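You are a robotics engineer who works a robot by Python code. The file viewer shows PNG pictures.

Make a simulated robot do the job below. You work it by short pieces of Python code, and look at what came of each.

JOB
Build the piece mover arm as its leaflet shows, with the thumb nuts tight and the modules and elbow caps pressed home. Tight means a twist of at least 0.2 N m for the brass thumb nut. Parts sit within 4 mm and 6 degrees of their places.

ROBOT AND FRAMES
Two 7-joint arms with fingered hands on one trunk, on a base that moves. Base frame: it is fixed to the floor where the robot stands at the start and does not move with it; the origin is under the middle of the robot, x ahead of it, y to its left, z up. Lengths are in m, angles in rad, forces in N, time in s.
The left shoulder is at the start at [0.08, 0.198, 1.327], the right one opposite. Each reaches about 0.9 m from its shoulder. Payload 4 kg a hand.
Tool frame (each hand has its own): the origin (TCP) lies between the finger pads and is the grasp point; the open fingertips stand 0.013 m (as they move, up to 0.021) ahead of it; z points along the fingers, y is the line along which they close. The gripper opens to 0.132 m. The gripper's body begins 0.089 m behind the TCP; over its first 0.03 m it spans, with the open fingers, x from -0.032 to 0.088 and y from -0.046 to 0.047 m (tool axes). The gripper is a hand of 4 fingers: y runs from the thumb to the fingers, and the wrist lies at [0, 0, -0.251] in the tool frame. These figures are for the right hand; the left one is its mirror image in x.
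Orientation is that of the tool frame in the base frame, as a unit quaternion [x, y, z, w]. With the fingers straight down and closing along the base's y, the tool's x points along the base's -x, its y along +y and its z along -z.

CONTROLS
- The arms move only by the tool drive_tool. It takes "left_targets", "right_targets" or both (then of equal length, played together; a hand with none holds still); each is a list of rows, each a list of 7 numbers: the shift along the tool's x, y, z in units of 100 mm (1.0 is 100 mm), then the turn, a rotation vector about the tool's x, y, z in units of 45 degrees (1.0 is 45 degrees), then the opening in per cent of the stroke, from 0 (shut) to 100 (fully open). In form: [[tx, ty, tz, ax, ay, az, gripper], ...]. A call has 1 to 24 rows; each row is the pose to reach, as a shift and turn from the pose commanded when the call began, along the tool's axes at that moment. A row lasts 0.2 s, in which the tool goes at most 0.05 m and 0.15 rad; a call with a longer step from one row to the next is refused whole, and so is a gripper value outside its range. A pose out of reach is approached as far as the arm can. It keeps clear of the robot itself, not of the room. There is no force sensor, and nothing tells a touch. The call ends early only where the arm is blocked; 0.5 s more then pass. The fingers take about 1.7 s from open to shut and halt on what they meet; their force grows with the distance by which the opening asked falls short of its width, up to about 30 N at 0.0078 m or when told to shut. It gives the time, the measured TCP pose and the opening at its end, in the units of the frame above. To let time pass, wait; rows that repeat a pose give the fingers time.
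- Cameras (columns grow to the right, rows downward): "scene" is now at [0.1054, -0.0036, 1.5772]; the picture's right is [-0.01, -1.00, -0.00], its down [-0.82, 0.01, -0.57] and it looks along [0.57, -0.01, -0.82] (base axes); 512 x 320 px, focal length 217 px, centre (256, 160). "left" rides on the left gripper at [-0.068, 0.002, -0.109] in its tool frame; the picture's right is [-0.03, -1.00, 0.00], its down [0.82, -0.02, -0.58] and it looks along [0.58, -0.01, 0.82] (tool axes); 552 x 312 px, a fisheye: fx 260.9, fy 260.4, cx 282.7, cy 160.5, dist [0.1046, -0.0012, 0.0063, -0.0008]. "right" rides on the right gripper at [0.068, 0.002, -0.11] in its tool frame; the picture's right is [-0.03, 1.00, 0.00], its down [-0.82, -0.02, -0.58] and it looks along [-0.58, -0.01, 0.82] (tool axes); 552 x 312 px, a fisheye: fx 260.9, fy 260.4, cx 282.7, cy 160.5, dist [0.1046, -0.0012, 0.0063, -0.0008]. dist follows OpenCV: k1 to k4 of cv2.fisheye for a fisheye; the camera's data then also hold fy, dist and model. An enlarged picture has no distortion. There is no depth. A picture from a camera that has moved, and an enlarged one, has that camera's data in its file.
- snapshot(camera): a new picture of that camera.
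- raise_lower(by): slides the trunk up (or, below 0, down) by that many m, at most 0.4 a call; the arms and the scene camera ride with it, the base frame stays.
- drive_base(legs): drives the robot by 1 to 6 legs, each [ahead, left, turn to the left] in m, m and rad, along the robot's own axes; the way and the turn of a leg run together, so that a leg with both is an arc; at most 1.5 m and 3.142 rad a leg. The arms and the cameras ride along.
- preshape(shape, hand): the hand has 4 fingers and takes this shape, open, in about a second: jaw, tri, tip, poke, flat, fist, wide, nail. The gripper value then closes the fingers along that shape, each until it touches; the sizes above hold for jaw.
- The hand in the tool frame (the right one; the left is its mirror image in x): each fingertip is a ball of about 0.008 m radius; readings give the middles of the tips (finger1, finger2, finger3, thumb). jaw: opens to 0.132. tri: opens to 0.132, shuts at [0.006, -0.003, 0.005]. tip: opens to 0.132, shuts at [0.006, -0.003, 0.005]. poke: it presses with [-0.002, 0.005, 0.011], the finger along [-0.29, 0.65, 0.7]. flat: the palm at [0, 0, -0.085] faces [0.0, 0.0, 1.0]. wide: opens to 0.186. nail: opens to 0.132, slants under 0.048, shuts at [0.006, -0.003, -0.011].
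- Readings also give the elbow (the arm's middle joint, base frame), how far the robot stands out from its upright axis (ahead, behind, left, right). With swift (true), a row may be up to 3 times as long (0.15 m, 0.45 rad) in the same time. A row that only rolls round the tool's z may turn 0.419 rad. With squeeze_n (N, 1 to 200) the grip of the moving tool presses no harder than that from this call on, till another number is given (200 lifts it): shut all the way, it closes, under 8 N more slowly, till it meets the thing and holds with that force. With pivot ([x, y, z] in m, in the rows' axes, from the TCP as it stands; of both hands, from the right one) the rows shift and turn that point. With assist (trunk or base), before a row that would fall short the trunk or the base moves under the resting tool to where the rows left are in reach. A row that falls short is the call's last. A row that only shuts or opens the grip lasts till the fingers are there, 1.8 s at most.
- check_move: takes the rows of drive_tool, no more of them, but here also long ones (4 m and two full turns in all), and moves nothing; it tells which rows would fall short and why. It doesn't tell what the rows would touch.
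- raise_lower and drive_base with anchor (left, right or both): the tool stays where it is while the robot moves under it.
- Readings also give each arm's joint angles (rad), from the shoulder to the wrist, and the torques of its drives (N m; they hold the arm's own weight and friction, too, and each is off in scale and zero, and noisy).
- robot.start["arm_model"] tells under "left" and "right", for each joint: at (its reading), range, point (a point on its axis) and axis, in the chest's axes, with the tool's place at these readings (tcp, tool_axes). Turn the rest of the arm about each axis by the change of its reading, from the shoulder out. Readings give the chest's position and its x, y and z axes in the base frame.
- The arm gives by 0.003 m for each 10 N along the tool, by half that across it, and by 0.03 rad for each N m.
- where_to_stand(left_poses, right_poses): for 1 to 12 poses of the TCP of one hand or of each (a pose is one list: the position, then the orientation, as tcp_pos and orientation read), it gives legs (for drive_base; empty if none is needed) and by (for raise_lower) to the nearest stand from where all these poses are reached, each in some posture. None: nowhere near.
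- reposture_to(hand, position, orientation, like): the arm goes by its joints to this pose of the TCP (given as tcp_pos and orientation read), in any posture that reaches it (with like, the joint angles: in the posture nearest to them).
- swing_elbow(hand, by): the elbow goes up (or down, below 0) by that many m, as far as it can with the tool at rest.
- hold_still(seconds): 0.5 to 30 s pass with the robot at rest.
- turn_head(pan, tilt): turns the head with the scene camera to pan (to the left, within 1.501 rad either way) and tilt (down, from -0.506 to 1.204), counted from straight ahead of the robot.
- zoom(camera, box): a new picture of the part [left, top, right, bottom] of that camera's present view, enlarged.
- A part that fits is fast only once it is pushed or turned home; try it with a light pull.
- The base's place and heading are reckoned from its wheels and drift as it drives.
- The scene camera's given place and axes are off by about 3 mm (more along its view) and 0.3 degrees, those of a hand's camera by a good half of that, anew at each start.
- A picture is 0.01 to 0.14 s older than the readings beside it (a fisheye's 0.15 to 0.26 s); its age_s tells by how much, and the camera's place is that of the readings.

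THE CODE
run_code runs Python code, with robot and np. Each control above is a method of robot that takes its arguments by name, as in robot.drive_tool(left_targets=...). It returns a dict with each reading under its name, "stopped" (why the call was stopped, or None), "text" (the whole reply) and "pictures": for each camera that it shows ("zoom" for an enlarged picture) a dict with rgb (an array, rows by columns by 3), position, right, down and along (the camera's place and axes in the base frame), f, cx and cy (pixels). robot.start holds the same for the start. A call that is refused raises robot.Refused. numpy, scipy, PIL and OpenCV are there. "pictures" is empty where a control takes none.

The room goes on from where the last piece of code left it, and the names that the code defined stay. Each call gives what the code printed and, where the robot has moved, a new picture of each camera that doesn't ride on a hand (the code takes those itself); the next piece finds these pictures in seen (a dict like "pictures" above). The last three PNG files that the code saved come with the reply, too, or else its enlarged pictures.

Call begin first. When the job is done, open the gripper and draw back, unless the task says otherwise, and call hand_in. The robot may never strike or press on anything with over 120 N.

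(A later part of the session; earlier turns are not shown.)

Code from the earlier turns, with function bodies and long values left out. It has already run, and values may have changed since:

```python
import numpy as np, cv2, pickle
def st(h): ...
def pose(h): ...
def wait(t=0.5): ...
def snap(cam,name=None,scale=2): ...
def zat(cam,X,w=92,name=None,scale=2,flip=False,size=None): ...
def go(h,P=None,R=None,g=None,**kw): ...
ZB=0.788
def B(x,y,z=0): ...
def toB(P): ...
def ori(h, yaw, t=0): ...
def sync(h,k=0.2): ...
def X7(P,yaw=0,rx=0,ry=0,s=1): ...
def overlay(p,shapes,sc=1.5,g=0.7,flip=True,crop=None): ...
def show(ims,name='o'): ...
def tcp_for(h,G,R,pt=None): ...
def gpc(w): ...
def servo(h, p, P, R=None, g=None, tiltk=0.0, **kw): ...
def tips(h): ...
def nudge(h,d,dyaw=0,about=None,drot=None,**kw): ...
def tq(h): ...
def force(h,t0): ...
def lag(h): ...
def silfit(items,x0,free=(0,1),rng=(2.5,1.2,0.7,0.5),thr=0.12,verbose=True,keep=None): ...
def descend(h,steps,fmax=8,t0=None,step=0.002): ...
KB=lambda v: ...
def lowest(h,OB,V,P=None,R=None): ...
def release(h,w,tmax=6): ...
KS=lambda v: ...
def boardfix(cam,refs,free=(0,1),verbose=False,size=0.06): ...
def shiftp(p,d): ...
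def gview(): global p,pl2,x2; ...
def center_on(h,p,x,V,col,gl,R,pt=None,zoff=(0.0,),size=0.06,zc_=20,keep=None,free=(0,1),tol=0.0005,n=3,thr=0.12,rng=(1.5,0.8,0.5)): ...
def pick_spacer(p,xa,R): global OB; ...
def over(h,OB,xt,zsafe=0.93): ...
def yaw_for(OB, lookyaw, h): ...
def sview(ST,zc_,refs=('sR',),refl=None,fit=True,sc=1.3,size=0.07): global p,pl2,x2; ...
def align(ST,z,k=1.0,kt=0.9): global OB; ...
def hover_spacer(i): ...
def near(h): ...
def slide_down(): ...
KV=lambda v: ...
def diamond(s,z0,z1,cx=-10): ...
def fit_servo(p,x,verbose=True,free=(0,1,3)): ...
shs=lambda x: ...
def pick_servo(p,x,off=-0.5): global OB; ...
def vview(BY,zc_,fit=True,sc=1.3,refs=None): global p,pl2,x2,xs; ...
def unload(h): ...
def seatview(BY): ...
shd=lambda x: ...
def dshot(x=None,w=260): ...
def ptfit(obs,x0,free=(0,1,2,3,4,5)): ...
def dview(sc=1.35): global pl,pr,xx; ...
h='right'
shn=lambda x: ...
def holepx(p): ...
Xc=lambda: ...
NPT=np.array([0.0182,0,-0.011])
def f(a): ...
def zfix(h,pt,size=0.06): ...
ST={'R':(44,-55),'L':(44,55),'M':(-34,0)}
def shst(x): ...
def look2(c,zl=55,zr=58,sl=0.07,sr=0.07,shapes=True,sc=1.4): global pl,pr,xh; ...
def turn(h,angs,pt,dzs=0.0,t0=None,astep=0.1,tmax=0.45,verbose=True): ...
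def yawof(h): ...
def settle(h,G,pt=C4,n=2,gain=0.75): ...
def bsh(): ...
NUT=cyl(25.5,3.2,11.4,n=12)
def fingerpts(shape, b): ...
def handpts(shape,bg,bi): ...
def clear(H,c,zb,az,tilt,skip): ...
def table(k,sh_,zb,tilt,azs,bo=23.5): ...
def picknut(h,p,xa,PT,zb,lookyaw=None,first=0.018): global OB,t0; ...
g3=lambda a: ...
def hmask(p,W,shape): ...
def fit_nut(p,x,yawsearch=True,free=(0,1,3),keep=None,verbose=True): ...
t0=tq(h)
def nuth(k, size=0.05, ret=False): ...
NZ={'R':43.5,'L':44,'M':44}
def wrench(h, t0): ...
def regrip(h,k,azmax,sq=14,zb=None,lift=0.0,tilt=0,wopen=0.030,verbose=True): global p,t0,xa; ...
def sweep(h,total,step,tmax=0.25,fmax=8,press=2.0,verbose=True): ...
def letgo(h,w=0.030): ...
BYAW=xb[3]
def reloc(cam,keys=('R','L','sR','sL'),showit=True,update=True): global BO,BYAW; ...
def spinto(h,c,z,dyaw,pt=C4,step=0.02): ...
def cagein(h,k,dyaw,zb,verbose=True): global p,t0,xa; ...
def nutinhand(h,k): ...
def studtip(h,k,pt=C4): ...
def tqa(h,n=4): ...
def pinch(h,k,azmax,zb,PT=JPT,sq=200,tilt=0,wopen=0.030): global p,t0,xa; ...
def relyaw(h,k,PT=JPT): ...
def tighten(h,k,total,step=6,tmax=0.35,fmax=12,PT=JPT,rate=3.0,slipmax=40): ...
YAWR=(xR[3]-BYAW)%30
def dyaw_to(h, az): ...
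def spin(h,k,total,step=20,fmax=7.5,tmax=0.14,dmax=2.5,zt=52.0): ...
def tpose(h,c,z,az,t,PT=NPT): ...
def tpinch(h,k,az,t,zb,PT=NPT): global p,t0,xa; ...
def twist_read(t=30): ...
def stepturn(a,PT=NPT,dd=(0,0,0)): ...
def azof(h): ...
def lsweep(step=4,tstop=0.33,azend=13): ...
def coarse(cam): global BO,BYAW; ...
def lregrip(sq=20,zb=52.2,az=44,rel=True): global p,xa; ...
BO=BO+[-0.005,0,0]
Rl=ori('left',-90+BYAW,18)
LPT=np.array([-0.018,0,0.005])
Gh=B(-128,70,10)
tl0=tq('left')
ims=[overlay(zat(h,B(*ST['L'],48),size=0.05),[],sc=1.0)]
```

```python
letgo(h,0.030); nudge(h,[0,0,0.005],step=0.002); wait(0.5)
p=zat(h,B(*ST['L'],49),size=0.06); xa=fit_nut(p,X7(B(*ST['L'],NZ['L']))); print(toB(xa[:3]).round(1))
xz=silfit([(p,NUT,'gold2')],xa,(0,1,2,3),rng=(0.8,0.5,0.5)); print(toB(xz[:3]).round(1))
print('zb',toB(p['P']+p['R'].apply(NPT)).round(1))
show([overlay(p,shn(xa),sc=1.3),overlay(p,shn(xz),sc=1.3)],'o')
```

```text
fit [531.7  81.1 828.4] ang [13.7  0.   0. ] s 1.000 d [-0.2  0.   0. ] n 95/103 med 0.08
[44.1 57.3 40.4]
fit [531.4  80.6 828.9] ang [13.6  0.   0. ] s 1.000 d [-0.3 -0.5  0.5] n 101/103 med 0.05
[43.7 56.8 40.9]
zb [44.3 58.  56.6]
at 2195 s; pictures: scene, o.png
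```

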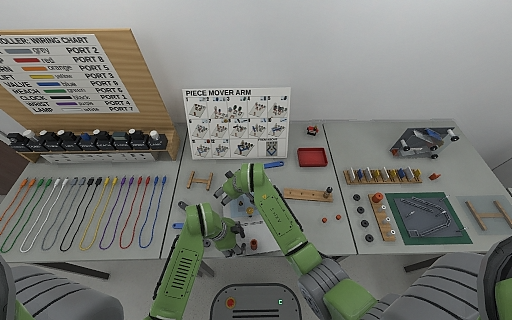

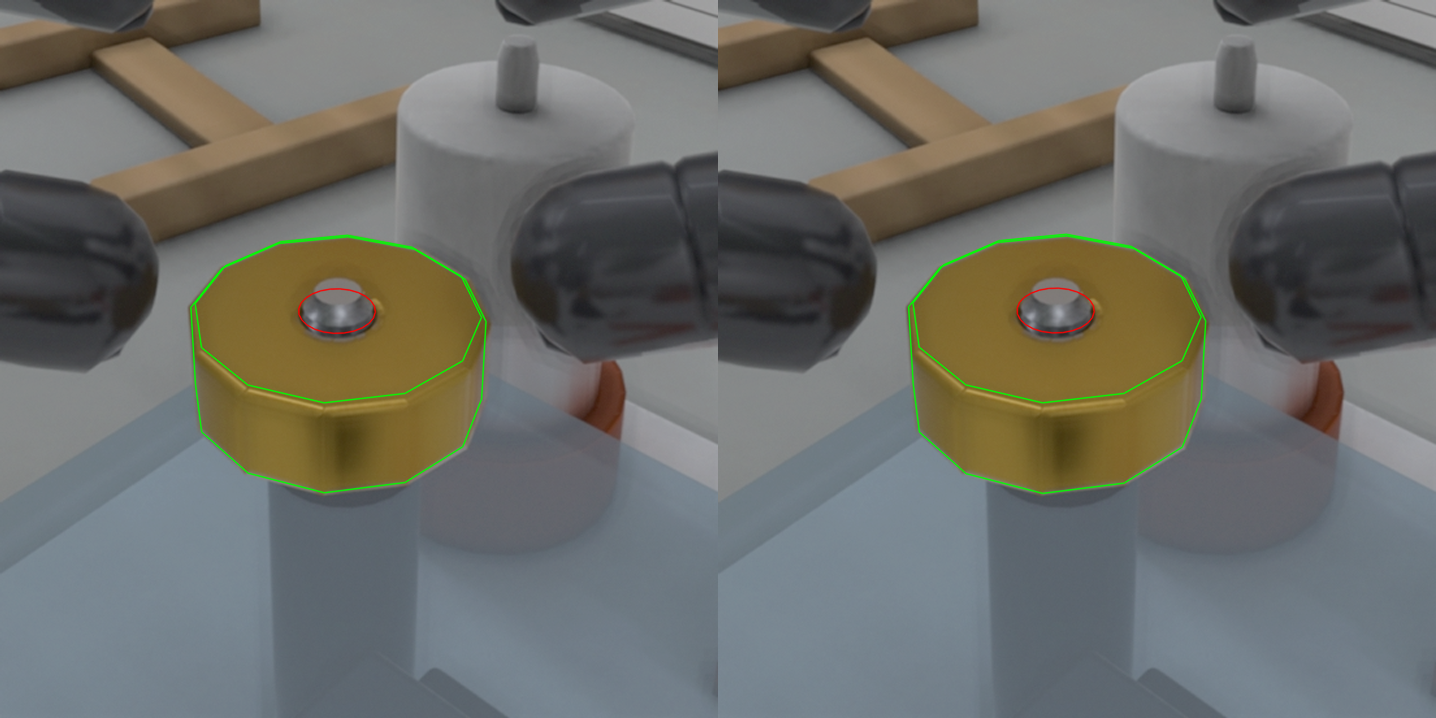

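```python
def cpinch(h,k,az,t,hb,sq,PT=NPT,n=6):
    # hb: ball centre above the nut's foot, by the camera's own fit
    global t0,xa,p
    R=ori(h,az+BYAW,t)
    for i in range(n):
        p=zat(h,B(*ST[k],49),size=0.06); xa=fit_nut(p,X7(np.r_[xa[:2],ZB+NZ[k]/1000],xa[3]),yawsearch=False,verbose=False)
        xz=silfit([(p,NUT,'gold2')],xa,(0,1,2,3),rng=(0.8,0.5,0.5),verbose=False); xm=0.3*xa+0.7*xz
        e=tcp_for(h,xm[:3]+[0,0,hb/1000],p['R'],PT)-p['P']; print('e',(e*1000).round(1),'dz fit %.1f'%((xz[2]-xa[2])*1000))
        if np.abs(e).max()<0.00045 or i==n-1: break
        nudge(h,(0.9 if np.abs(e).max()>0.002 else 0.7)*e,step=0.002); wait(0.5)
    t0=tq(h); go(h,g=0,squeeze_n=sq); wait(2.0)
    F,Ft,T7,T=twist_read(t); print('closed T7 %.2f (free %.2f)'%(T7,t0[6]),Ft.round(1),tips(h)[0],tips(h)[3],'zb %.1f'%toB(pose(h)[0]+pose(h)[1].apply(PT))[2])
go(h,g=gpc(0.0275)); wait(1.2); print(tips(h))
cpinch(h,'L',44,30,11.0,24); ims=[overlay(zat(h,B(*ST['L'],48),size=0.05),[],sc=1.0)]; show(ims,'o')
```

```text
[[18.0, 21.7, -11.1], [-17.5, 21.5, -11.2], [-18.0, -22.0, -11.6], [19.3, -22.0, -10.9]]
e [-0.3 -1.  -4.8] dz fit 0.5
e [ 0.2 -0.3 -0.7] dz fit 0.9
e [ 0.1 -0.3 -0.7] dz fit 0.6
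e [-0.6  0.1  0. ] dz fit 0.5
e [-0.6  0.1 -0. ] dz fit 0.4
e [-0.6  0.1 -0. ] dz fit 0.4
closed T7 0.12 (free 0.13) [-0.5  3.9  4.6] [18.3, 22.4, -9.2] [19.0, -17.2, -6.8] zb 53.1
at 2204 s; pictures: scene, o.png
```

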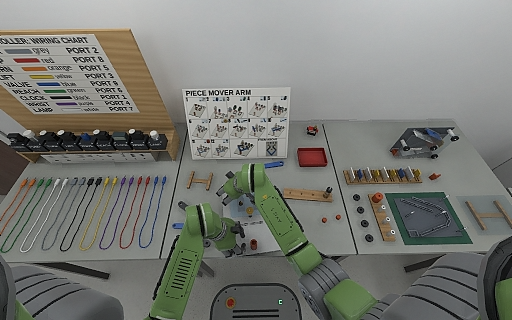

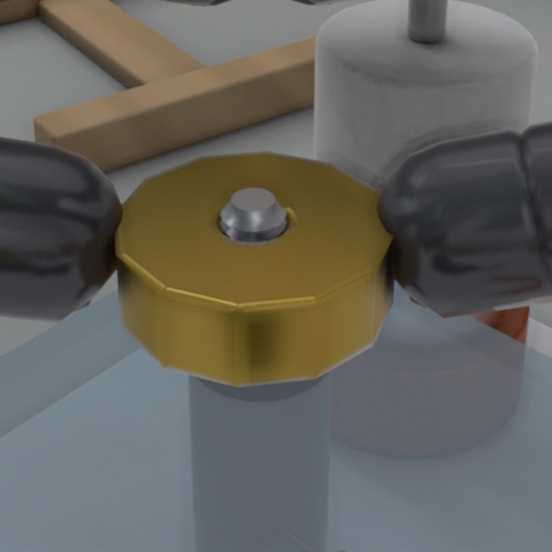

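```python
print(tips(h))
for i in range(6):
    stepturn(3); F,Ft,T7,T=twist_read(); print('az %.0f T7 %.2f T %.2f'%(azof(h),T7,T),Ft.round(1),tips(h)[0],tips(h)[3],'zb %.1f'%toB(pose(h)[0]+pose(h)[1].apply(NPT))[2])
    if i%3==2: ims.append(overlay(zat(h,B(*ST['L'],48),size=0.05),[],sc=1.0))
    if T>0.5 or np.abs(Ft).max()>10: break
show(ims,'o')
```

```text
[[18.3, 22.4, -9.2], [-18.1, 7.7, -9.4], [-18.4, -8.0, -9.2], [19.0, -17.2, -6.8]]
az 42 T7 0.22 T 0.14 [-0.4  5.2  3.6] [18.3, 22.8, -10.4] [18.0, -16.2, -9.3] zb 53.5
az 39 T7 0.27 T 0.22 [3.  4.3 0.6] [17.2, 21.4, -11.5] [18.3, -15.7, -9.4] zb 52.8
az 35 T7 0.15 T 0.05 [4.2 5.8 0.9] [18.0, 21.1, -10.2] [18.3, -15.7, -9.4] zb 53.5
az 32 T7 0.10 T -0.00 [ 6.2  5.7 -1.9] [17.8, 19.8, -11.8] [18.3, -15.7, -9.4] zb 53.3
az 29 T7 0.10 T 0.02 [ 7.2  4.8 -2. ] [18.3, 19.9, -12.5] [18.3, -15.7, -9.4] zb 54.0
az 26 T7 0.18 T 0.11 [ 8.1  4.4 -2.7] [18.3, 19.9, -12.5] [18.3, -15.7, -9.4] zb 53.5
at 2212 s; pictures: scene, o.png
```

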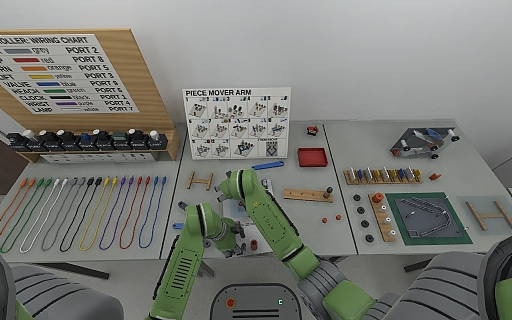

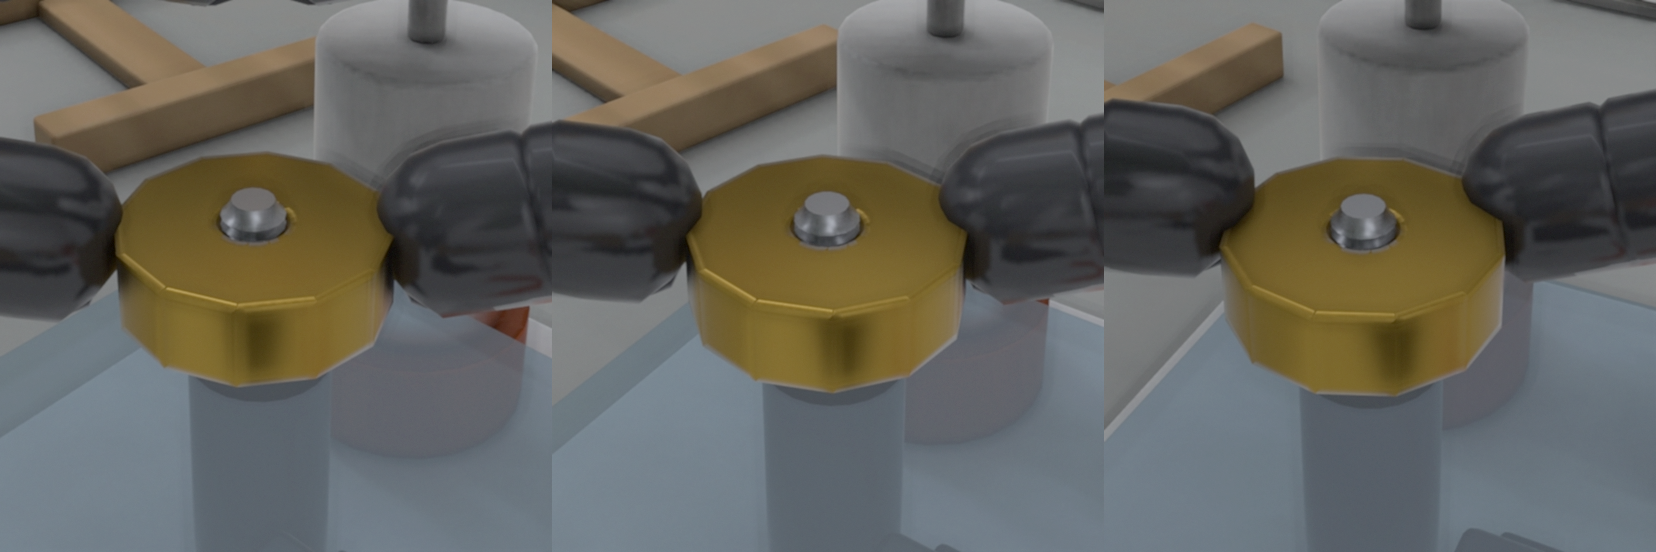

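```python
letgo(h,0.029); nudge(h,[0,0,0.012],step=0.004)
go(h,*tpose(h,ST['L'],66,42,24),astep=0.08,step=0.01); wait(0.5)
p=zat(h,B(*ST['L'],49),size=0.07); xa=fit_nut(p,X7(B(*ST['L'],NZ['L']))); yL0=xa[3]; print(toB(xa[:3]).round(1))
t1=tq(h); R=ori(h,42+BYAW,24)
servo(h,p,tcp_for(h,np.r_[xa[:2],ZB+0.054],R,NPT),R,step=0.004); wait(0.5); t1=tq(h)
descend(h,[-0.001]*7,fmax=2.0,t0=t1)
for i in range(3):
    p=zat(h,B(*ST['L'],49),size=0.06); xa=fit_nut(p,xa,yawsearch=False,verbose=False); xz=silfit([(p,NUT,'gold2')],xa,(0,1,2,3),rng=(0.8,0.5,0.5),verbose=False)
    e=tcp_for(h,xz[:3]+[0,0,0.0095],p['R'],NPT)-p['P']; print('e',(e*1000).round(1))
    if np.abs(e[:2]).max()<0.0006 or i==2: break
    nudge(h,[0.7*e[0],0.7*e[1],0],step=0.002); wait(0.5)
t0=t1; print('free T7',t1[6],'now',tq(h)[6])
go(h,g=0,squeeze_n=200); wait(2.0)
F,Ft,T7,T=twist_read(24); print('closed T7 %.2f'%T7,Ft.round(1),tips(h)[0],tips(h)[3],'zb %.1f'%toB(pose(h)[0]+pose(h)[1].apply(NPT))[2])
ims=[overlay(p,[],sc=1.0),overlay(zat(h,B(*ST['L'],48),size=0.06),[],sc=1.0)]; show(ims,'o')
```

```text
fit [532.1  81.1 828.4] ang [13.6  0.   0. ] s 1.000 d [-0.1  0.1  0. ] n 89/105 med 0.13
[44.6 57.2 40.4]
z 49.8 lag [-0.2 -0.7 -1.4] F [-0.1 -0.   0.1]
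z 49.7 lag [ 0.5 -0.4 -0.5] F [-0.4 -0.3 -0.5]
z 49.7 lag [ 0.4 -0.4  0.5] F [-0.3  0.1 -2.1]
e [-0.7 -0.7 -1.6]
e [ 0.1 -0.9 -1.6]
e [ 0.4 -0.3 -1.5]
free T7 0.14 now 0.11
closed T7 0.04 [2.4 1.3 2.5] [17.8, 21.7, -8.4] [18.1, -19.1, -10.1] zb 54.0
at 2227 s; pictures: scene, o.png
```

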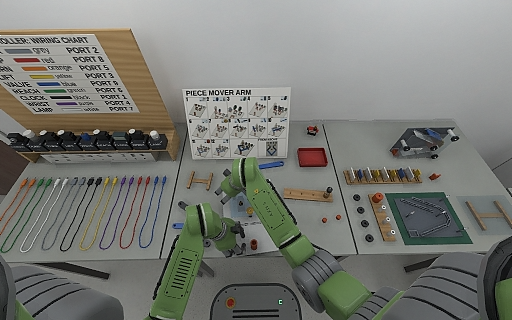

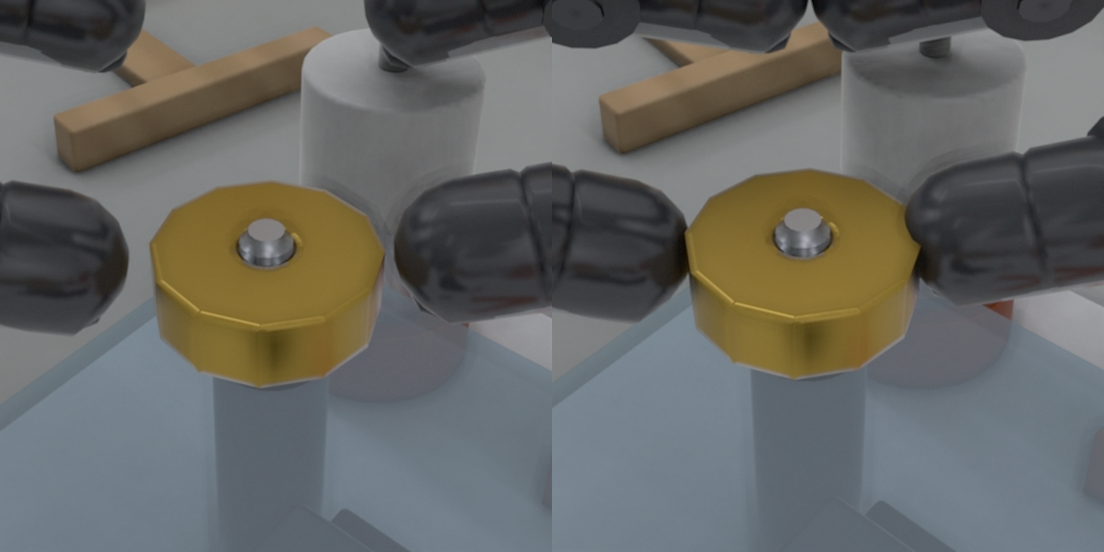

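```python
for i in range(6):
    nudge(h,[0,0,-0.001],step=0.001); wait(0.6); F,Ft,T7,T=twist_read(24)
    print('T7 %.2f'%T7,F.round(1),tips(h)[0],tips(h)[3],'zb %.1f'%toB(pose(h)[0]+pose(h)[1].apply(NPT))[2],'lag',lag(h).round(1))
    if F[2]<-11 or tips(h)[0][1]-tips(h)[3][1]<31: break
show([overlay(zat(h,B(*ST['L'],48),size=0.1),[],sc=1.3),overlay(zat('left',B(*ST['L'],50),size=0.1),[],sc=1.3)],'o')
```

```text
T7 0.11 [-4.7 -4.1 -1.4] [17.8, 21.0, -7.7] [17.6, -17.0, -11.1] zb 51.7 lag [3.8 1.3 0.9]
T7 -0.30 [-5.  -5.3 -1.9] [18.0, 20.8, -8.6] [17.8, -17.3, -10.7] zb 51.1 lag [3.3 1.9 1.4]
T7 -0.22 [-5.  -5.7 -3.2] [18.0, 20.8, -8.6] [17.8, -17.3, -10.7] zb 51.5 lag [5.5 2.4 2.9]
T7 -0.23 [-6.8 -8.2 -3.4] [19.3, 19.1, -9.8] [16.5, -15.9, -10.9] zb 50.2 lag [4.8 3.9 2.5]
T7 0.14 [-10.5 -10.3  -3.7] [19.3, 19.1, -9.8] [19.4, -16.2, -10.8] zb 50.8 lag [6.4 4.5 4.1]
T7 0.00 [-9.8 -9.8 -5.8] [18.0, 19.3, -8.2] [19.5, -16.7, -11.4] zb 50.7 lag [6.5 4.3 5.1]
at 2234 s; pictures: scene, o.png
```

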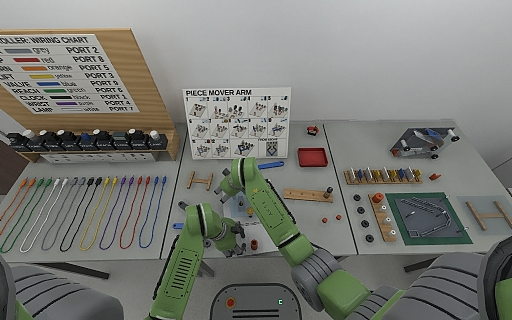

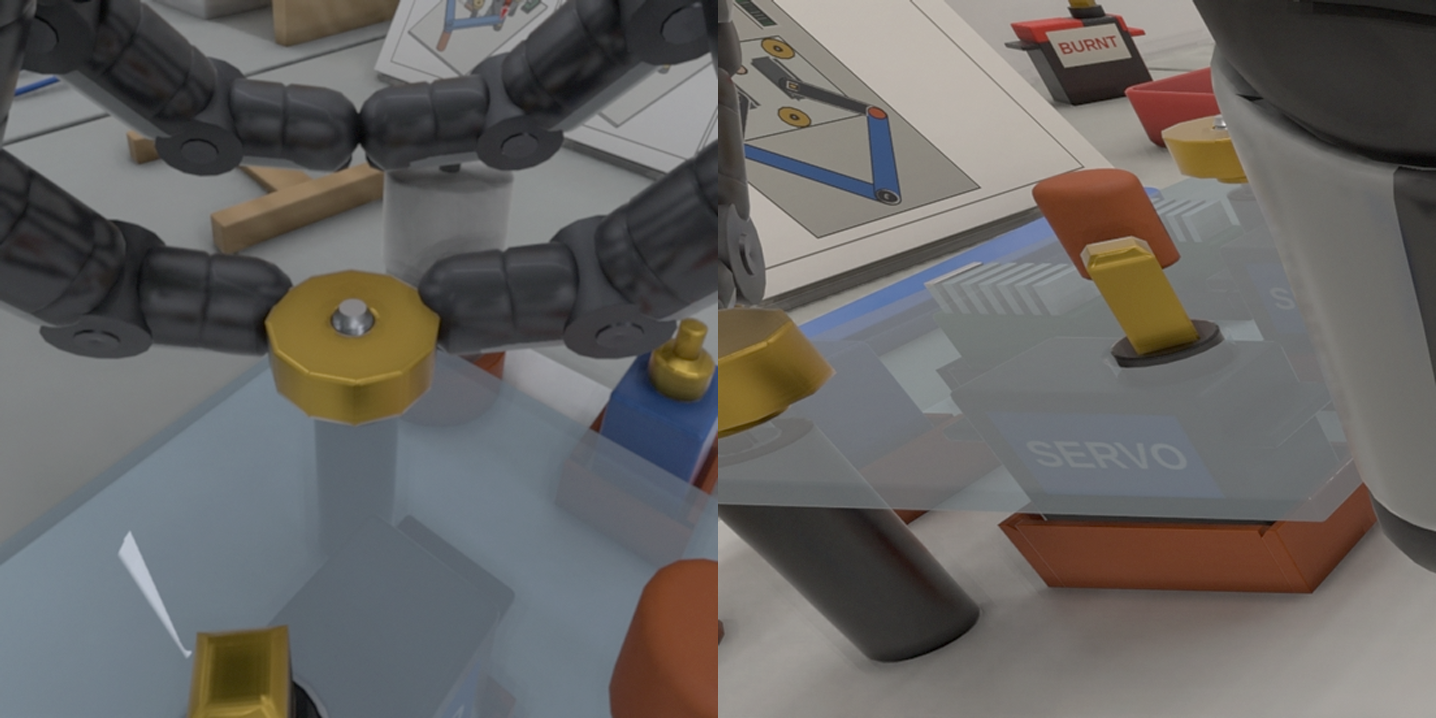

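```python
go(h,g=gpc(0.030)); nudge(h,[0,0,0.008],step=0.002); wait(0.8); print(tips(h),force(h,t0).round(1))
nudge(h,[0,0,0.035],step=0.008)
go(h,*tpose(h,ST['L'],100,60,0),astep=0.1); spinto(h,ST['L'],95,146-60,pt=NPT); sync(h,0.3); st(h)
reloc(h,keys=('L','sL'),showit=False)
spinto(h,ST['L'],72,0,pt=NPT,step=0.01)
p=zat(h,B(*ST['L'],49),size=0.06); xa=fit_nut(p,X7(B(*ST['L'],NZ['L']))); print(toB(xa[:3]).round(1),'flats',(xa[3]+15-BYAW)%30)
for t in(0,6,10): table('L','nail',48.5,t,list(range(130,165,4)),bo=21.7)
show([overlay(p,shn(xa),sc=1.2)],'o'); snap(h,'r',2)
```

```text
[[18.1, 22.5, -10.0], [-18.1, 23.1, -11.0], [-17.4, -22.4, -11.2], [18.3, -21.9, -10.8]] [-0.   0.1 -0. ]
right t=2244.6 [0.5172 0.0877 0.8703] z [ 0. -0. -1.] yaw 152.6 w 0.0305 q [-0.644  0.03   0.942  0.813  2.342  2.234 -1.248]
fit [493.6  20.  788. ] ang [6.8 0.  0. ] s 1.000 d [-0.7  0.7  0. ] n 81/161 med 0.10
fit [530.4  79.3 828.4] ang [18.  0.  0.] s 1.000 d [ 0.  -0.2  0. ] n 75/107 med 0.15
[43.6 54.6 40.4] flats 26.179943920999442
L nail 48.5 0 130: -3pump -6sL | 134: -1sL -2sL | 138: 1sL 1sL | 142: 5sL 2sL | 146: 4knob -1sL | 150: 2knob -3sL | 154: 1sL -4sL | 158: -1sL -5sL | 162: -2sL -5sL
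L nail 48.5 6 130: -3pump -5sL | 134: -1sL -2sL | 138: 2sL 1sL | 142: 5pump 2sL | 146: 4knob -1sL | 150: 2knob -4sL | 154: 1sL -4sL | 158: 0sL -4sL | 162: -2sL -5sL
L nail 48.5 10 130: -4pump -4sL | 134: -1pump -2sL | 138: 2pump 2pump | 142: 5pump 2sL | 146: 3knob -1sL | 150: 2knob -4sL | 154: 1knob -4sL | 158: 1sL -4sL | 162: 0sL -5sL
at 2246 s; pictures: scene, o.png, r.png
```

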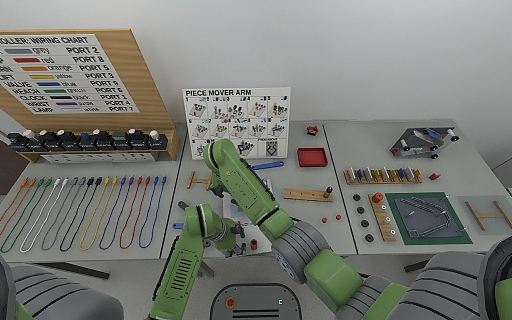

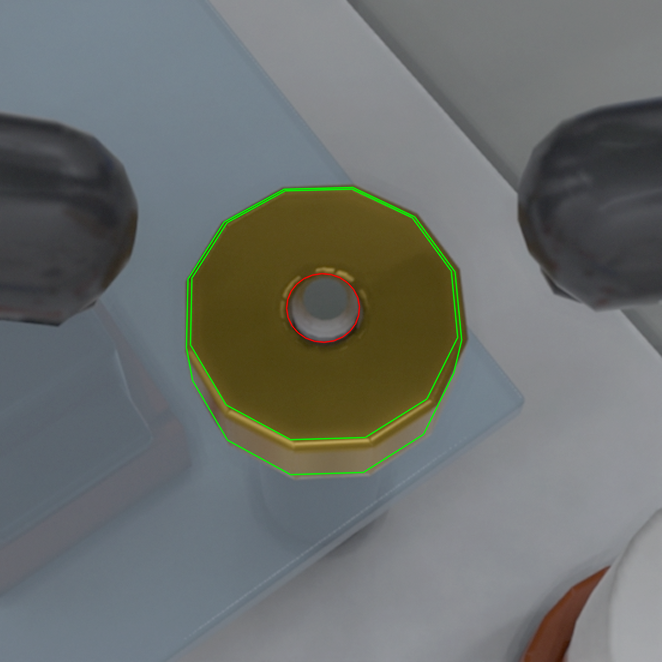

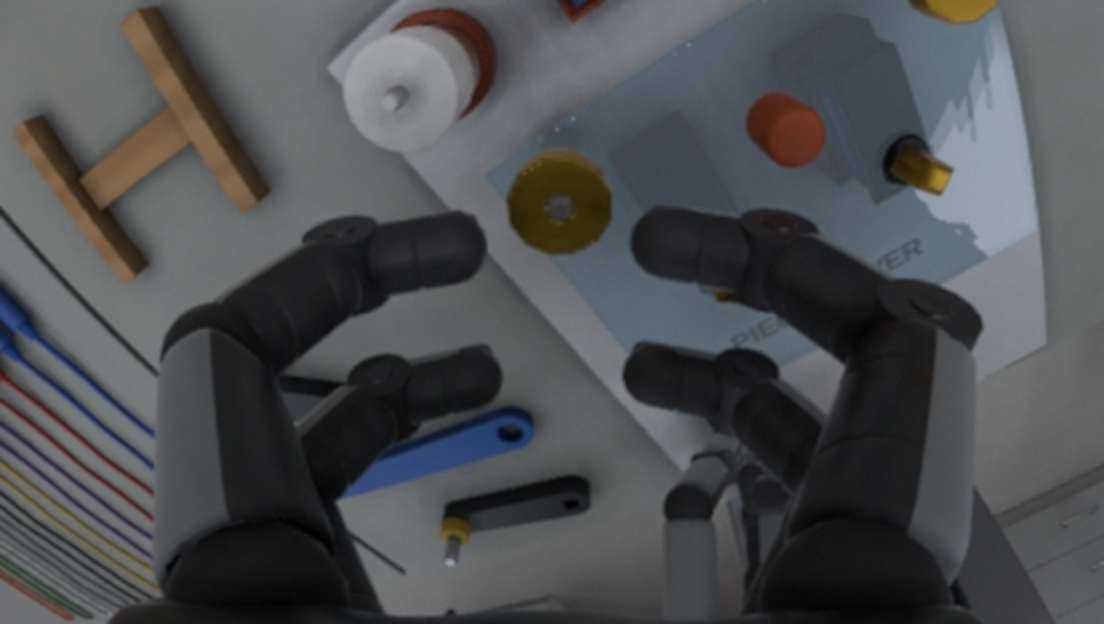

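```python
def vgrip(h,k,az,wopen=0.0275,up=0.0009):
    global t0,xa,p
    go(h,g=gpc(wopen)); R=ori(h,az+BYAW,0)
    p=zat(h,B(*ST[k],49),size=0.06); xa=fit_nut(p,X7(B(*ST[k],NZ[k])),verbose=False); assert np.linalg.norm(toB(xa[:3])[:2]-ST[k])<5
    servo(h,p,tcp_for(h,np.r_[xa[:2],ZB+0.066],R,NPT),R,step=0.005,astep=0.06); wait(0.7)
    p=zat(h,B(*ST[k],49),size=0.06); xa=fit_nut(p,xa,yawsearch=False,verbose=False); t1=tq(h)
    servo(h,p,tcp_for(h,np.r_[xa[:2],ZB+0.058],R,NPT),R,step=0.003); wait(0.5); print(force(h,t1).round(1))
    p=zat(h,B(*ST[k],49),size=0.06); xa=fit_nut(p,xa,yawsearch=False,verbose=False); assert force(h,t1)[2]>-2
    servo(h,p,tcp_for(h,np.r_[xa[:2],ZB+0.0515],R,NPT),R,step=0.002); wait(0.5); print(force(h,t1).round(1)); assert force(h,t1)[2]>-2
    descend(h,[-0.001]*6,fmax=1.5,t0=t1)
    nudge(h,[0,0,up+0.0005],step=0.002); wait(0.5)
    for i in range(4):
        p=zat(h,B(*ST[k],49),size=0.06); xa=fit_nut(p,xa,yawsearch=False,verbose=False); e=tcp_for(h,np.r_[xa[:2],ZB+0.0485],p['R'],NPT)-p['P']
        if np.abs(e[:2]).max()<0.0005 or i==3: break
        nudge(h,[0.7*e[0],0.7*e[1],0],step=0.002); wait(0.5)
    t0=tq(h); print('e',(e*1000).round(1),'F',force(h,t1).round(1),'nut yaw %.1f'%(xa[3]%30),'free T7',t0[6])
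vgrip(h,'L',142); T7B=t0[6]; yL0=xa[3]; im0=overlay(p,shn(xa),sc=1.0)
go(h,g=0,squeeze_n=4); wait(2.0); F,Ft,T7,T=twist_read(0); print('T7 %.2f'%T7,Ft.round(1),tips(h))
show([im0,overlay(zat(h,B(*ST['L'],50),size=0.12),[],sc=1.0)],'o')
```

```text
[ 0.1  0.2 -0.2]
[ 0.   0.  -0.1]
z 40.2 lag [ 0.   1.3 -0. ] F [ 0.1  0.2 -0.4]
z 40.2 lag [-0.   0.1  1. ] F [ 0.4  0.  -0.9]
z 40.1 lag [0.1 0.2 1.9] F [ 0.3  0.9 -2.4]
e [-0.1 -0.2 -2.6] F [-0.1 -0.   0.2] nut yaw 18.0 free T7 0.11
T7 0.08 [-0.   1.2  0.6] [[18.0, 18.2, -11.3], [-18.4, 7.5, -10.9], [-17.8, -4.7, -10.3], [18.0, -15.5, -10.3]]
at 2259 s; pictures: scene, o.png
```

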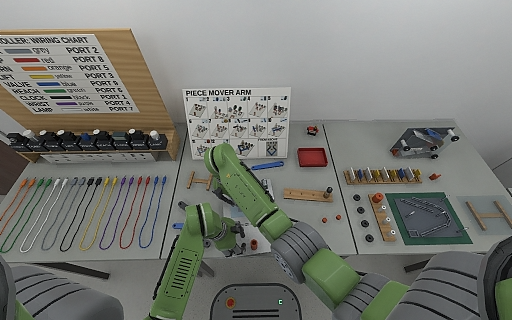

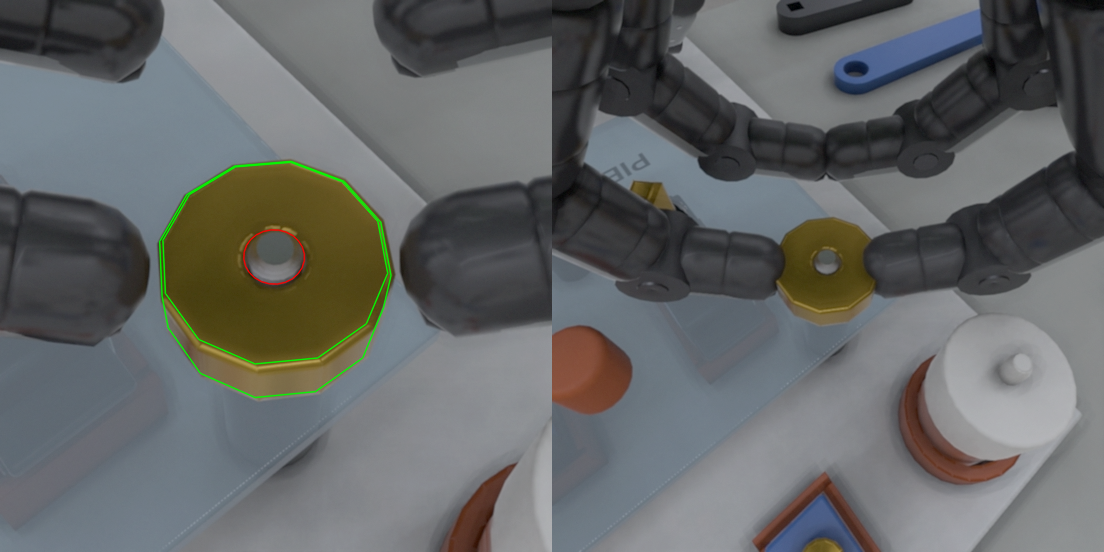

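```python
def rep(tag=''):
    F,Ft,T7,T=twist_read(0); q,x,o,ry=relyaw(h,K,NPT); print(tag,'az %.0f T7 %.2f T %.2f'%(azof(h),T7,T),Ft.round(1),'nut x %.1f yaw %.1f'%(o[0],x[3]%30),tips(h)[0],tips(h)[3]); return T7,T,Ft,q,x,o
K='L'; NZ['L']=42.0
rep()
for i in range(3):
    stepturn(-3.3); T7,T,Ft,q,x,o=rep()
    if T7<-0.13 or np.abs(Ft).max()>5: break
im0=overlay(zat(h,B(*ST['L'],50),size=0.12),[],sc=1.0)
go(h,g=0,squeeze_n=200); wait(2.0); T7,T,Ft,q,x,o=rep('full')
show([im0,overlay(q,shn(x),sc=1.0)],'o')
```

```text
az 142 T7 0.08 T 0.06 [-0.   1.2  0.6] nut x 18.9 yaw 19.9 [18.0, 18.2, -11.3] [18.0, -15.5, -10.3]
 az 146 T7 0.11 T 0.06 [1.6 2.9 0.9] nut x 21.3 yaw 19.7 [18.0, 16.3, -11.9] [18.3, -15.3, -10.6]
 az 149 T7 0.09 T 0.06 [0.1 1.5 2.4] nut x 19.1 yaw 11.2 [17.8, 16.9, -11.5] [17.7, -15.2, -10.3]
 az 152 T7 0.05 T 0.03 [-0.   1.2  1.9] nut x 18.8 yaw 8.0 [18.0, 16.5, -11.2] [17.7, -15.2, -10.3]
full az 152 T7 0.19 T 0.10 [-0.4  5.2 -0.1] nut x 18.6 yaw 9.3 [18.0, 15.2, -12.2] [19.1, -13.9, -10.8]
at 2266 s; pictures: scene, o.png
```

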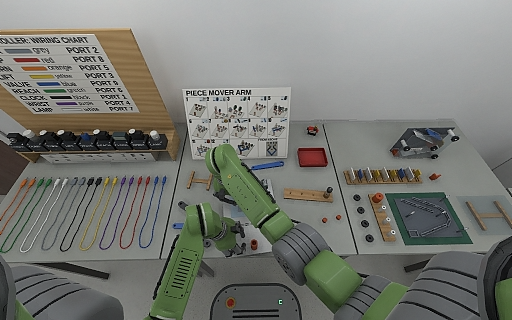

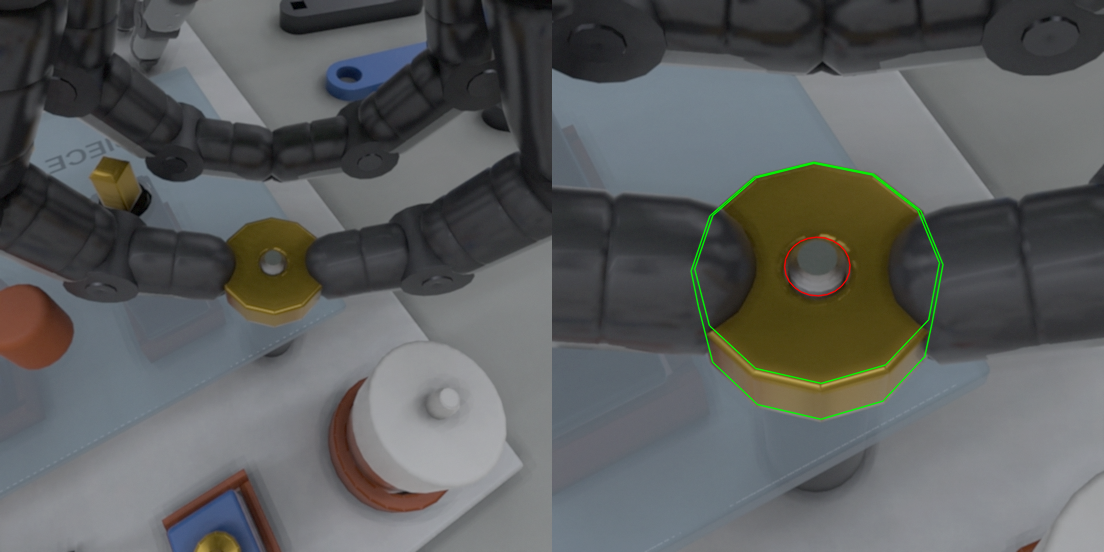

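```python
for i in range(6):
    stepturn(min(3,azof(h)-135.5)); T7,T,Ft,q,x,o=rep()
    if min(T,T7)>0.42 or np.abs(Ft).max()>10 or azof(h)<136.5: break
show([overlay(zat(h,B(*ST['L'],50),size=0.12),[],sc=1.0),overlay(q,shn(x),sc=1.0)],'o')
```

```text
az 150 T7 0.27 T 0.18 [-1.2  4.7  0.2] nut x 19.0 yaw 9.1 [18.0, 15.2, -12.2] [19.1, -13.9, -10.8]
 az 147 T7 0.37 T 0.29 [ 0.3  4.4 -0.8] nut x 19.0 yaw 7.8 [18.0, 15.2, -12.2] [19.1, -13.9, -10.8]
 az 144 T7 0.47 T 0.38 [ 0.6  4.9 -0.8] nut x 19.0 yaw 7.9 [17.8, 16.2, -11.6] [19.1, -13.9, -10.8]
 az 141 T7 0.61 T 0.51 [ 0.7  5.3 -0.5] nut x 18.9 yaw 8.0 [17.8, 16.2, -11.6] [19.1, -13.9, -10.8]
at 2271 s; pictures: scene, o.png
```

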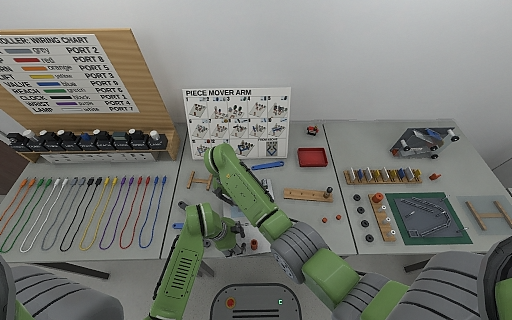

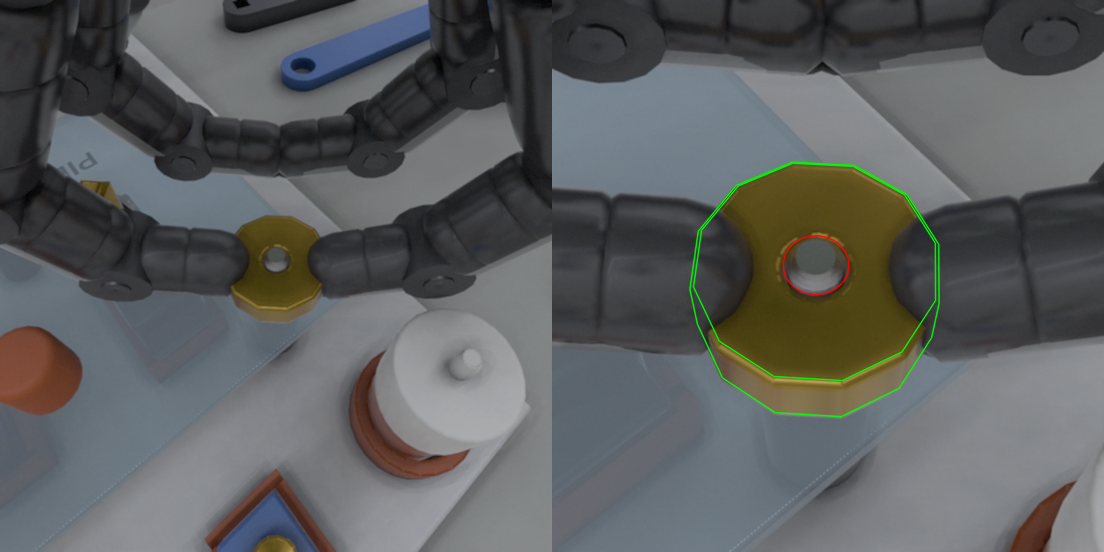

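```python
letgo(h,0.0275); print('T7 %.2f'%(tq(h)[6]-T7B),force(h,t0).round(1))
nudge(h,[0,0,0.022],step=0.004); wait(0.5)
p=zat(h,B(*ST['L'],49),size=0.06); xa=fit_nut(p,X7(B(*ST['L'],NZ['L']))); YAWL=(xa[3]-BYAW)%30; print('L yaw on board',YAWL); NZ['L']=40.4
im0=overlay(p,shn(xa),sc=1.0)
nudge(h,[0,0,0.02],step=0.01)
spinto(h,ST['R'],90,-20-142,pt=NPT); sync(h,0.3); spinto(h,ST['R'],72,0,pt=NPT,step=0.01)
p=zat(h,B(*ST['R'],49),size=0.06); xa=fit_nut(p,X7(B(*ST['R'],NZ['R']))); print(toB(xa[:3]).round(1),'R yaw on board',(xa[3]-BYAW)%30,'was',YAWR)
show([im0,overlay(p,shn(xa),sc=1.0)],'o')
```

```text
T7 0.01 [ 0.1  0.3 -0.6]
fit [531.  80. 830.] ang [4.2 0.  0. ] s 1.000 d [0.1 0.  0. ] n 95/107 med 0.05
L yaw on board 27.439012055573087
fit [543.6 -29.8 828.4] ang [-0.6  0.   0. ] s 1.000 d [-0.   0.1  0. ] n 94/107 med 0.16
[ 43.7 -55.3  40.4] R yaw on board 22.626775137280205 was 23.362980066568714
at 2283 s; pictures: scene, o.png
```

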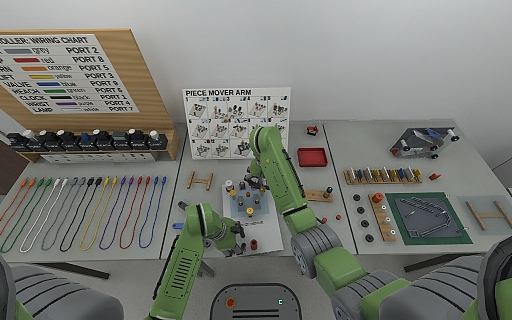

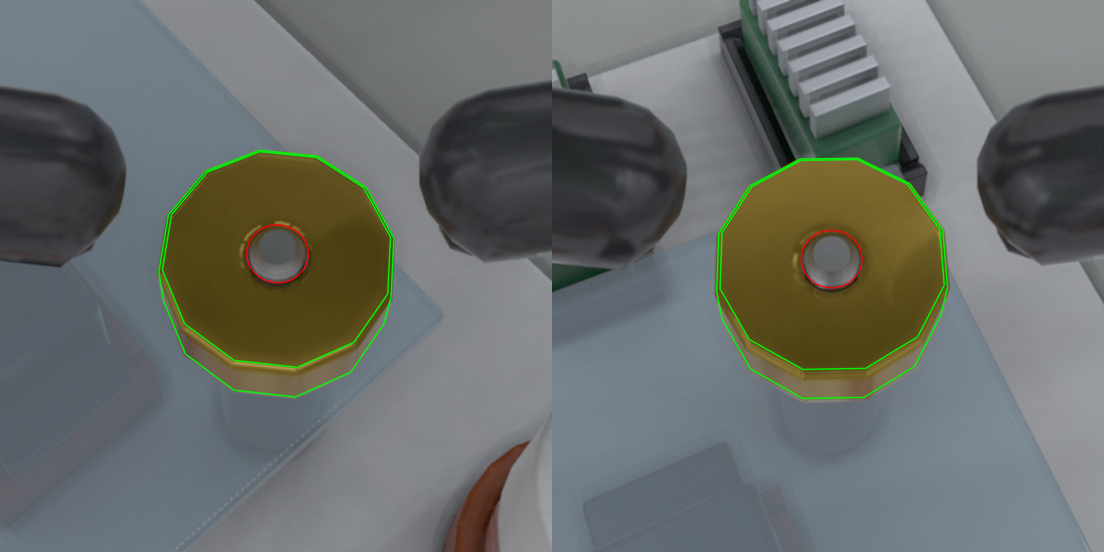

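```python
K='R'
vgrip(h,'R',-36,wopen=0.029); T7B=t0[6]; im0=overlay(p,shn(xa),sc=1.0)
go(h,g=0,squeeze_n=4); wait(2.0); rep('light')
go(h,g=0,squeeze_n=200); wait(1.5); T7,T,Ft,q,x,o=rep('full')
for i in range(12):
    stepturn(3,dd=np.r_[(pose(h)[1].apply([np.clip(0.0003*(o[0]-18.2),-0.0004,0.0004),0,0]))[:2],0]); T7,T,Ft,q,x,o=rep()
    if min(T,T7)>0.42 or np.abs(Ft).max()>10 or abs(o[0]-18.2)>3: break
show([im0,overlay(q,shn(x),sc=1.0)],'o')
```

```text
[ 0.  -0.1 -0. ]
[-0.1 -0.1  0.2]
z 40.2 lag [-0.2  1.3  0.3] F [ 0.1 -0.1 -0. ]
z 39.0 lag [0.1 0.6 0.1] F [-0.2  0.  -1. ]
z 38.7 lag [-0.2  0.8  0.8] F [-0.5  0.5 -2.1]
e [-0.1  0.1 -1.7] F [-0.1 -0.1  0.1] nut yaw 1.5 free T7 0.13
light az -36 T7 0.01 T 0.00 [-0.3  0.3 -0. ] nut x 18.3 yaw 26.9 [18.3, 19.1, -11.2] [18.8, -18.4, -11.5]
full az -36 T7 -0.02 T -0.04 [-1.7  0.8 -2. ] nut x 17.7 yaw 29.1 [18.2, 17.9, -12.3] [16.9, -16.6, -11.1]
 az -39 T7 0.11 T 0.07 [-1.1  2.1 -0.5] nut x 17.7 yaw 28.9 [17.6, 18.0, -11.2] [17.0, -16.1, -11.1]
 az -41 T7 0.17 T 0.13 [0.  1.9 0.4] nut x 17.5 yaw 28.1 [17.6, 18.0, -11.2] [17.0, -16.1, -11.1]
 az -44 T7 0.30 T 0.27 [1.8 1.6 1.2] nut x 18.3 yaw 23.0 [17.6, 18.0, -11.2] [20.2, -15.6, -11.5]
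 az -47 T7 0.19 T 0.16 [0.6 1.7 0.6] nut x 18.3 yaw 19.1 [17.6, 18.0, -11.2] [19.0, -15.8, -11.5]
 az -50 T7 0.33 T 0.31 [0.3 1.3 0.2] nut x 18.6 yaw 17.7 [17.6, 18.0, -11.2] [19.0, -15.8, -11.5]
 az -53 T7 0.36 T 0.32 [1.5 2.2 2.3] nut x 18.4 yaw 15.7 [17.6, 18.8, -11.3] [20.0, -14.8, -11.1]
 az -56 T7 0.32 T 0.29 [1.2 1.6 2.3] nut x 18.3 yaw 12.6 [17.6, 18.8, -11.3] [20.0, -14.8, -11.1]
 az -59 T7 0.11 T 0.10 [-0.5  0.6  1.1] nut x 17.5 yaw 9.8 [17.7, 17.4, -10.8] [17.2, -15.2, -11.1]
 az -63 T7 0.19 T 0.21 [-1.9 -1.3 -0.9] nut x 17.8 yaw 8.1 [17.7, 17.4, -10.8] [17.3, -16.4, -11.0]
 az -65 T7 0.33 T 0.32 [-0.5  0.6 -0.1] nut x 17.6 yaw 8.0 [17.7, 17.4, -10.8] [17.3, -16.4, -11.0]
 az -68 T7 0.41 T 0.41 [-1.   0.1 -0.2] nut x 17.7 yaw 5.5 [17.7, 17.4, -10.8] [17.3, -16.4, -11.0]
 az -71 T7 0.42 T 0.46 [-2.7 -2.   0. ] nut x 18.0 yaw 2.7 [17.7, 17.4, -10.8] [17.3, -16.4, -11.0]
at 2315 s; pictures: scene, o.png
```

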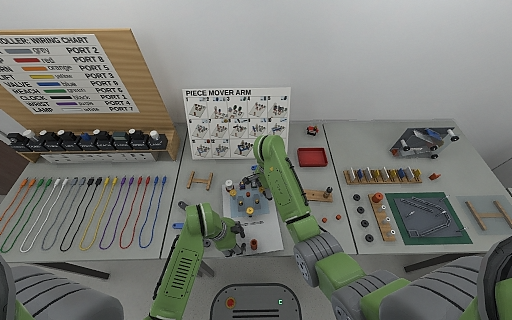

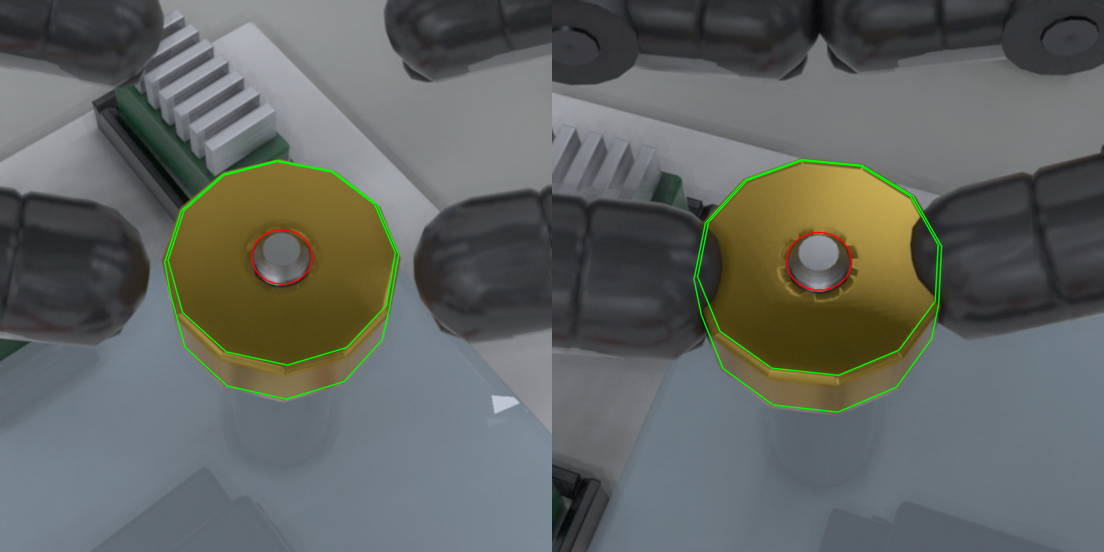

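```python
nudge(h,[0,0,0.0015],step=0.001); wait(0.6); T7,T,Ft,q,x,o=rep('lifted'); print('zb %.1f'%toB(pose(h)[0]+pose(h)[1].apply(NPT))[2])
for i in range(3):
    stepturn(2.5); T7,T,Ft,q,x,o=rep()
    if min(T,T7)>0.52 or np.abs(Ft).max()>10 or abs(o[0]-18.2)>3: break
show([overlay(zat(h,B(*ST['R'],50),size=0.13),[],sc=1.2),overlay(zat('left',B(*ST['R'],47),size=0.08),[],sc=1.2)],'o')
```

```text
lifted az -71 T7 0.29 T 0.30 [-0.9 -0.4 -2. ] nut x 17.8 yaw 1.8 [17.7, 17.4, -10.8] [17.3, -16.4, -11.0]
zb 50.2
 az -74 T7 0.34 T 0.37 [-2.6 -1.7 -3.3] nut x 17.8 yaw 0.3 [17.7, 17.4, -10.8] [17.3, -16.4, -11.0]
 az -76 T7 0.27 T 0.32 [-3.6 -2.9 -3.4] nut x 17.0 yaw 29.3 [17.7, 17.4, -10.8] [15.9, -15.7, -12.0]
 az -79 T7 0.38 T 0.40 [-2.7 -1.1 -3.6] nut x 17.5 yaw 25.8 [17.7, 17.4, -10.8] [16.0, -16.3, -10.7]
at 2321 s; pictures: scene, o.png
```

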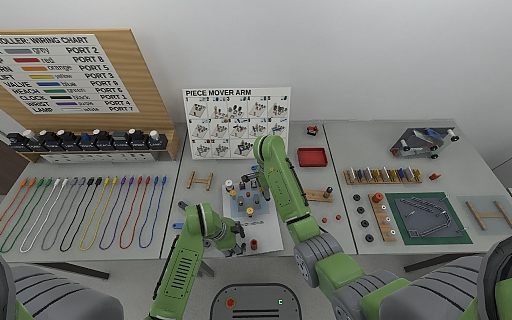

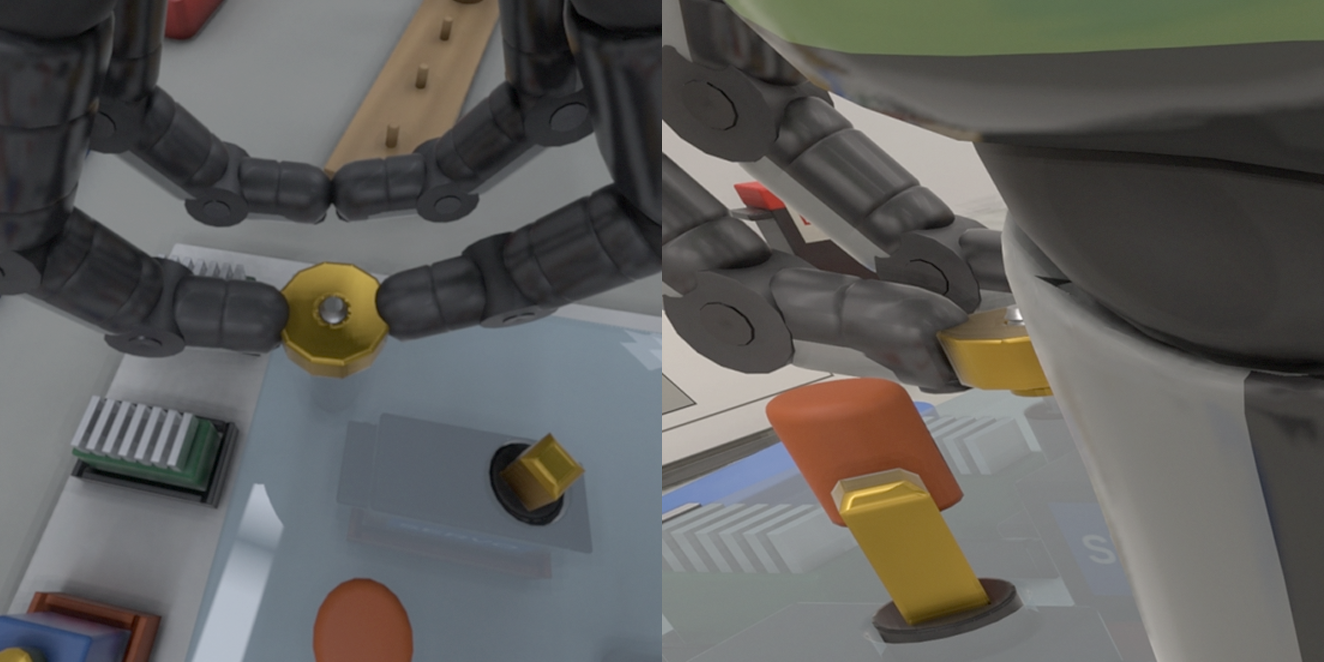

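```python
nudge(h,[0,0,-0.0008],step=0.001); letgo(h,0.029); print('T7 %.2f'%(tq(h)[6]-T7B),force(h,t0).round(1))
nudge(h,[0,0,0.022],step=0.004); wait(0.5)
p=zat(h,B(*ST['R'],49),size=0.06); xa=fit_nut(p,X7(B(*ST['R'],NZ['R']))); print('R yaw',xa[3]%30,'on board',(xa[3]-BYAW)%30)
nudge(h,[0,0,0.02],step=0.01)
go(h,[0.51,0.0,0.92],ori(h,0,0),g=100,astep=0.12); wait(1.0); sync(h,0.4); print(BO,BYAW); reloc(h,showit=False)
ims=[]
for k in 'LRM':
    q=zat('left',B(*ST[k],45),size=0.04); ims.append(overlay(q,[],sc=1.0))
show(ims,'o'); coarse(h)
```

```text
T7 -0.04 [-0.2 -0.2 -0.3]
fit [542.9 -30.3 828.4] ang [25.9  0.   0. ] s 1.000 d [-0.2 -0.   0. ] n 74/107 med 0.17
R yaw 25.903665689778986 on board 19.11920144159885
[0.4936 0.02   0.788 ] 6.784464248180136
fit [494.8  19.7 788. ] ang [6.5 0.  0. ] s 1.000 d [ 1.1 -0.3  0. ] n 210/321 med 0.15
R [ 44.  -55.3  40.4] yaw 24.7
L [43.9 55.4 40.4] yaw 5.4
M [-34.2   0.1  40.4] yaw 12.6
res [0.4 0.3 0.1]
[0.4946 0.0198 0.788  6.4879 0.     0.     1.    ]
at 2331 s; pictures: scene, o.png
```

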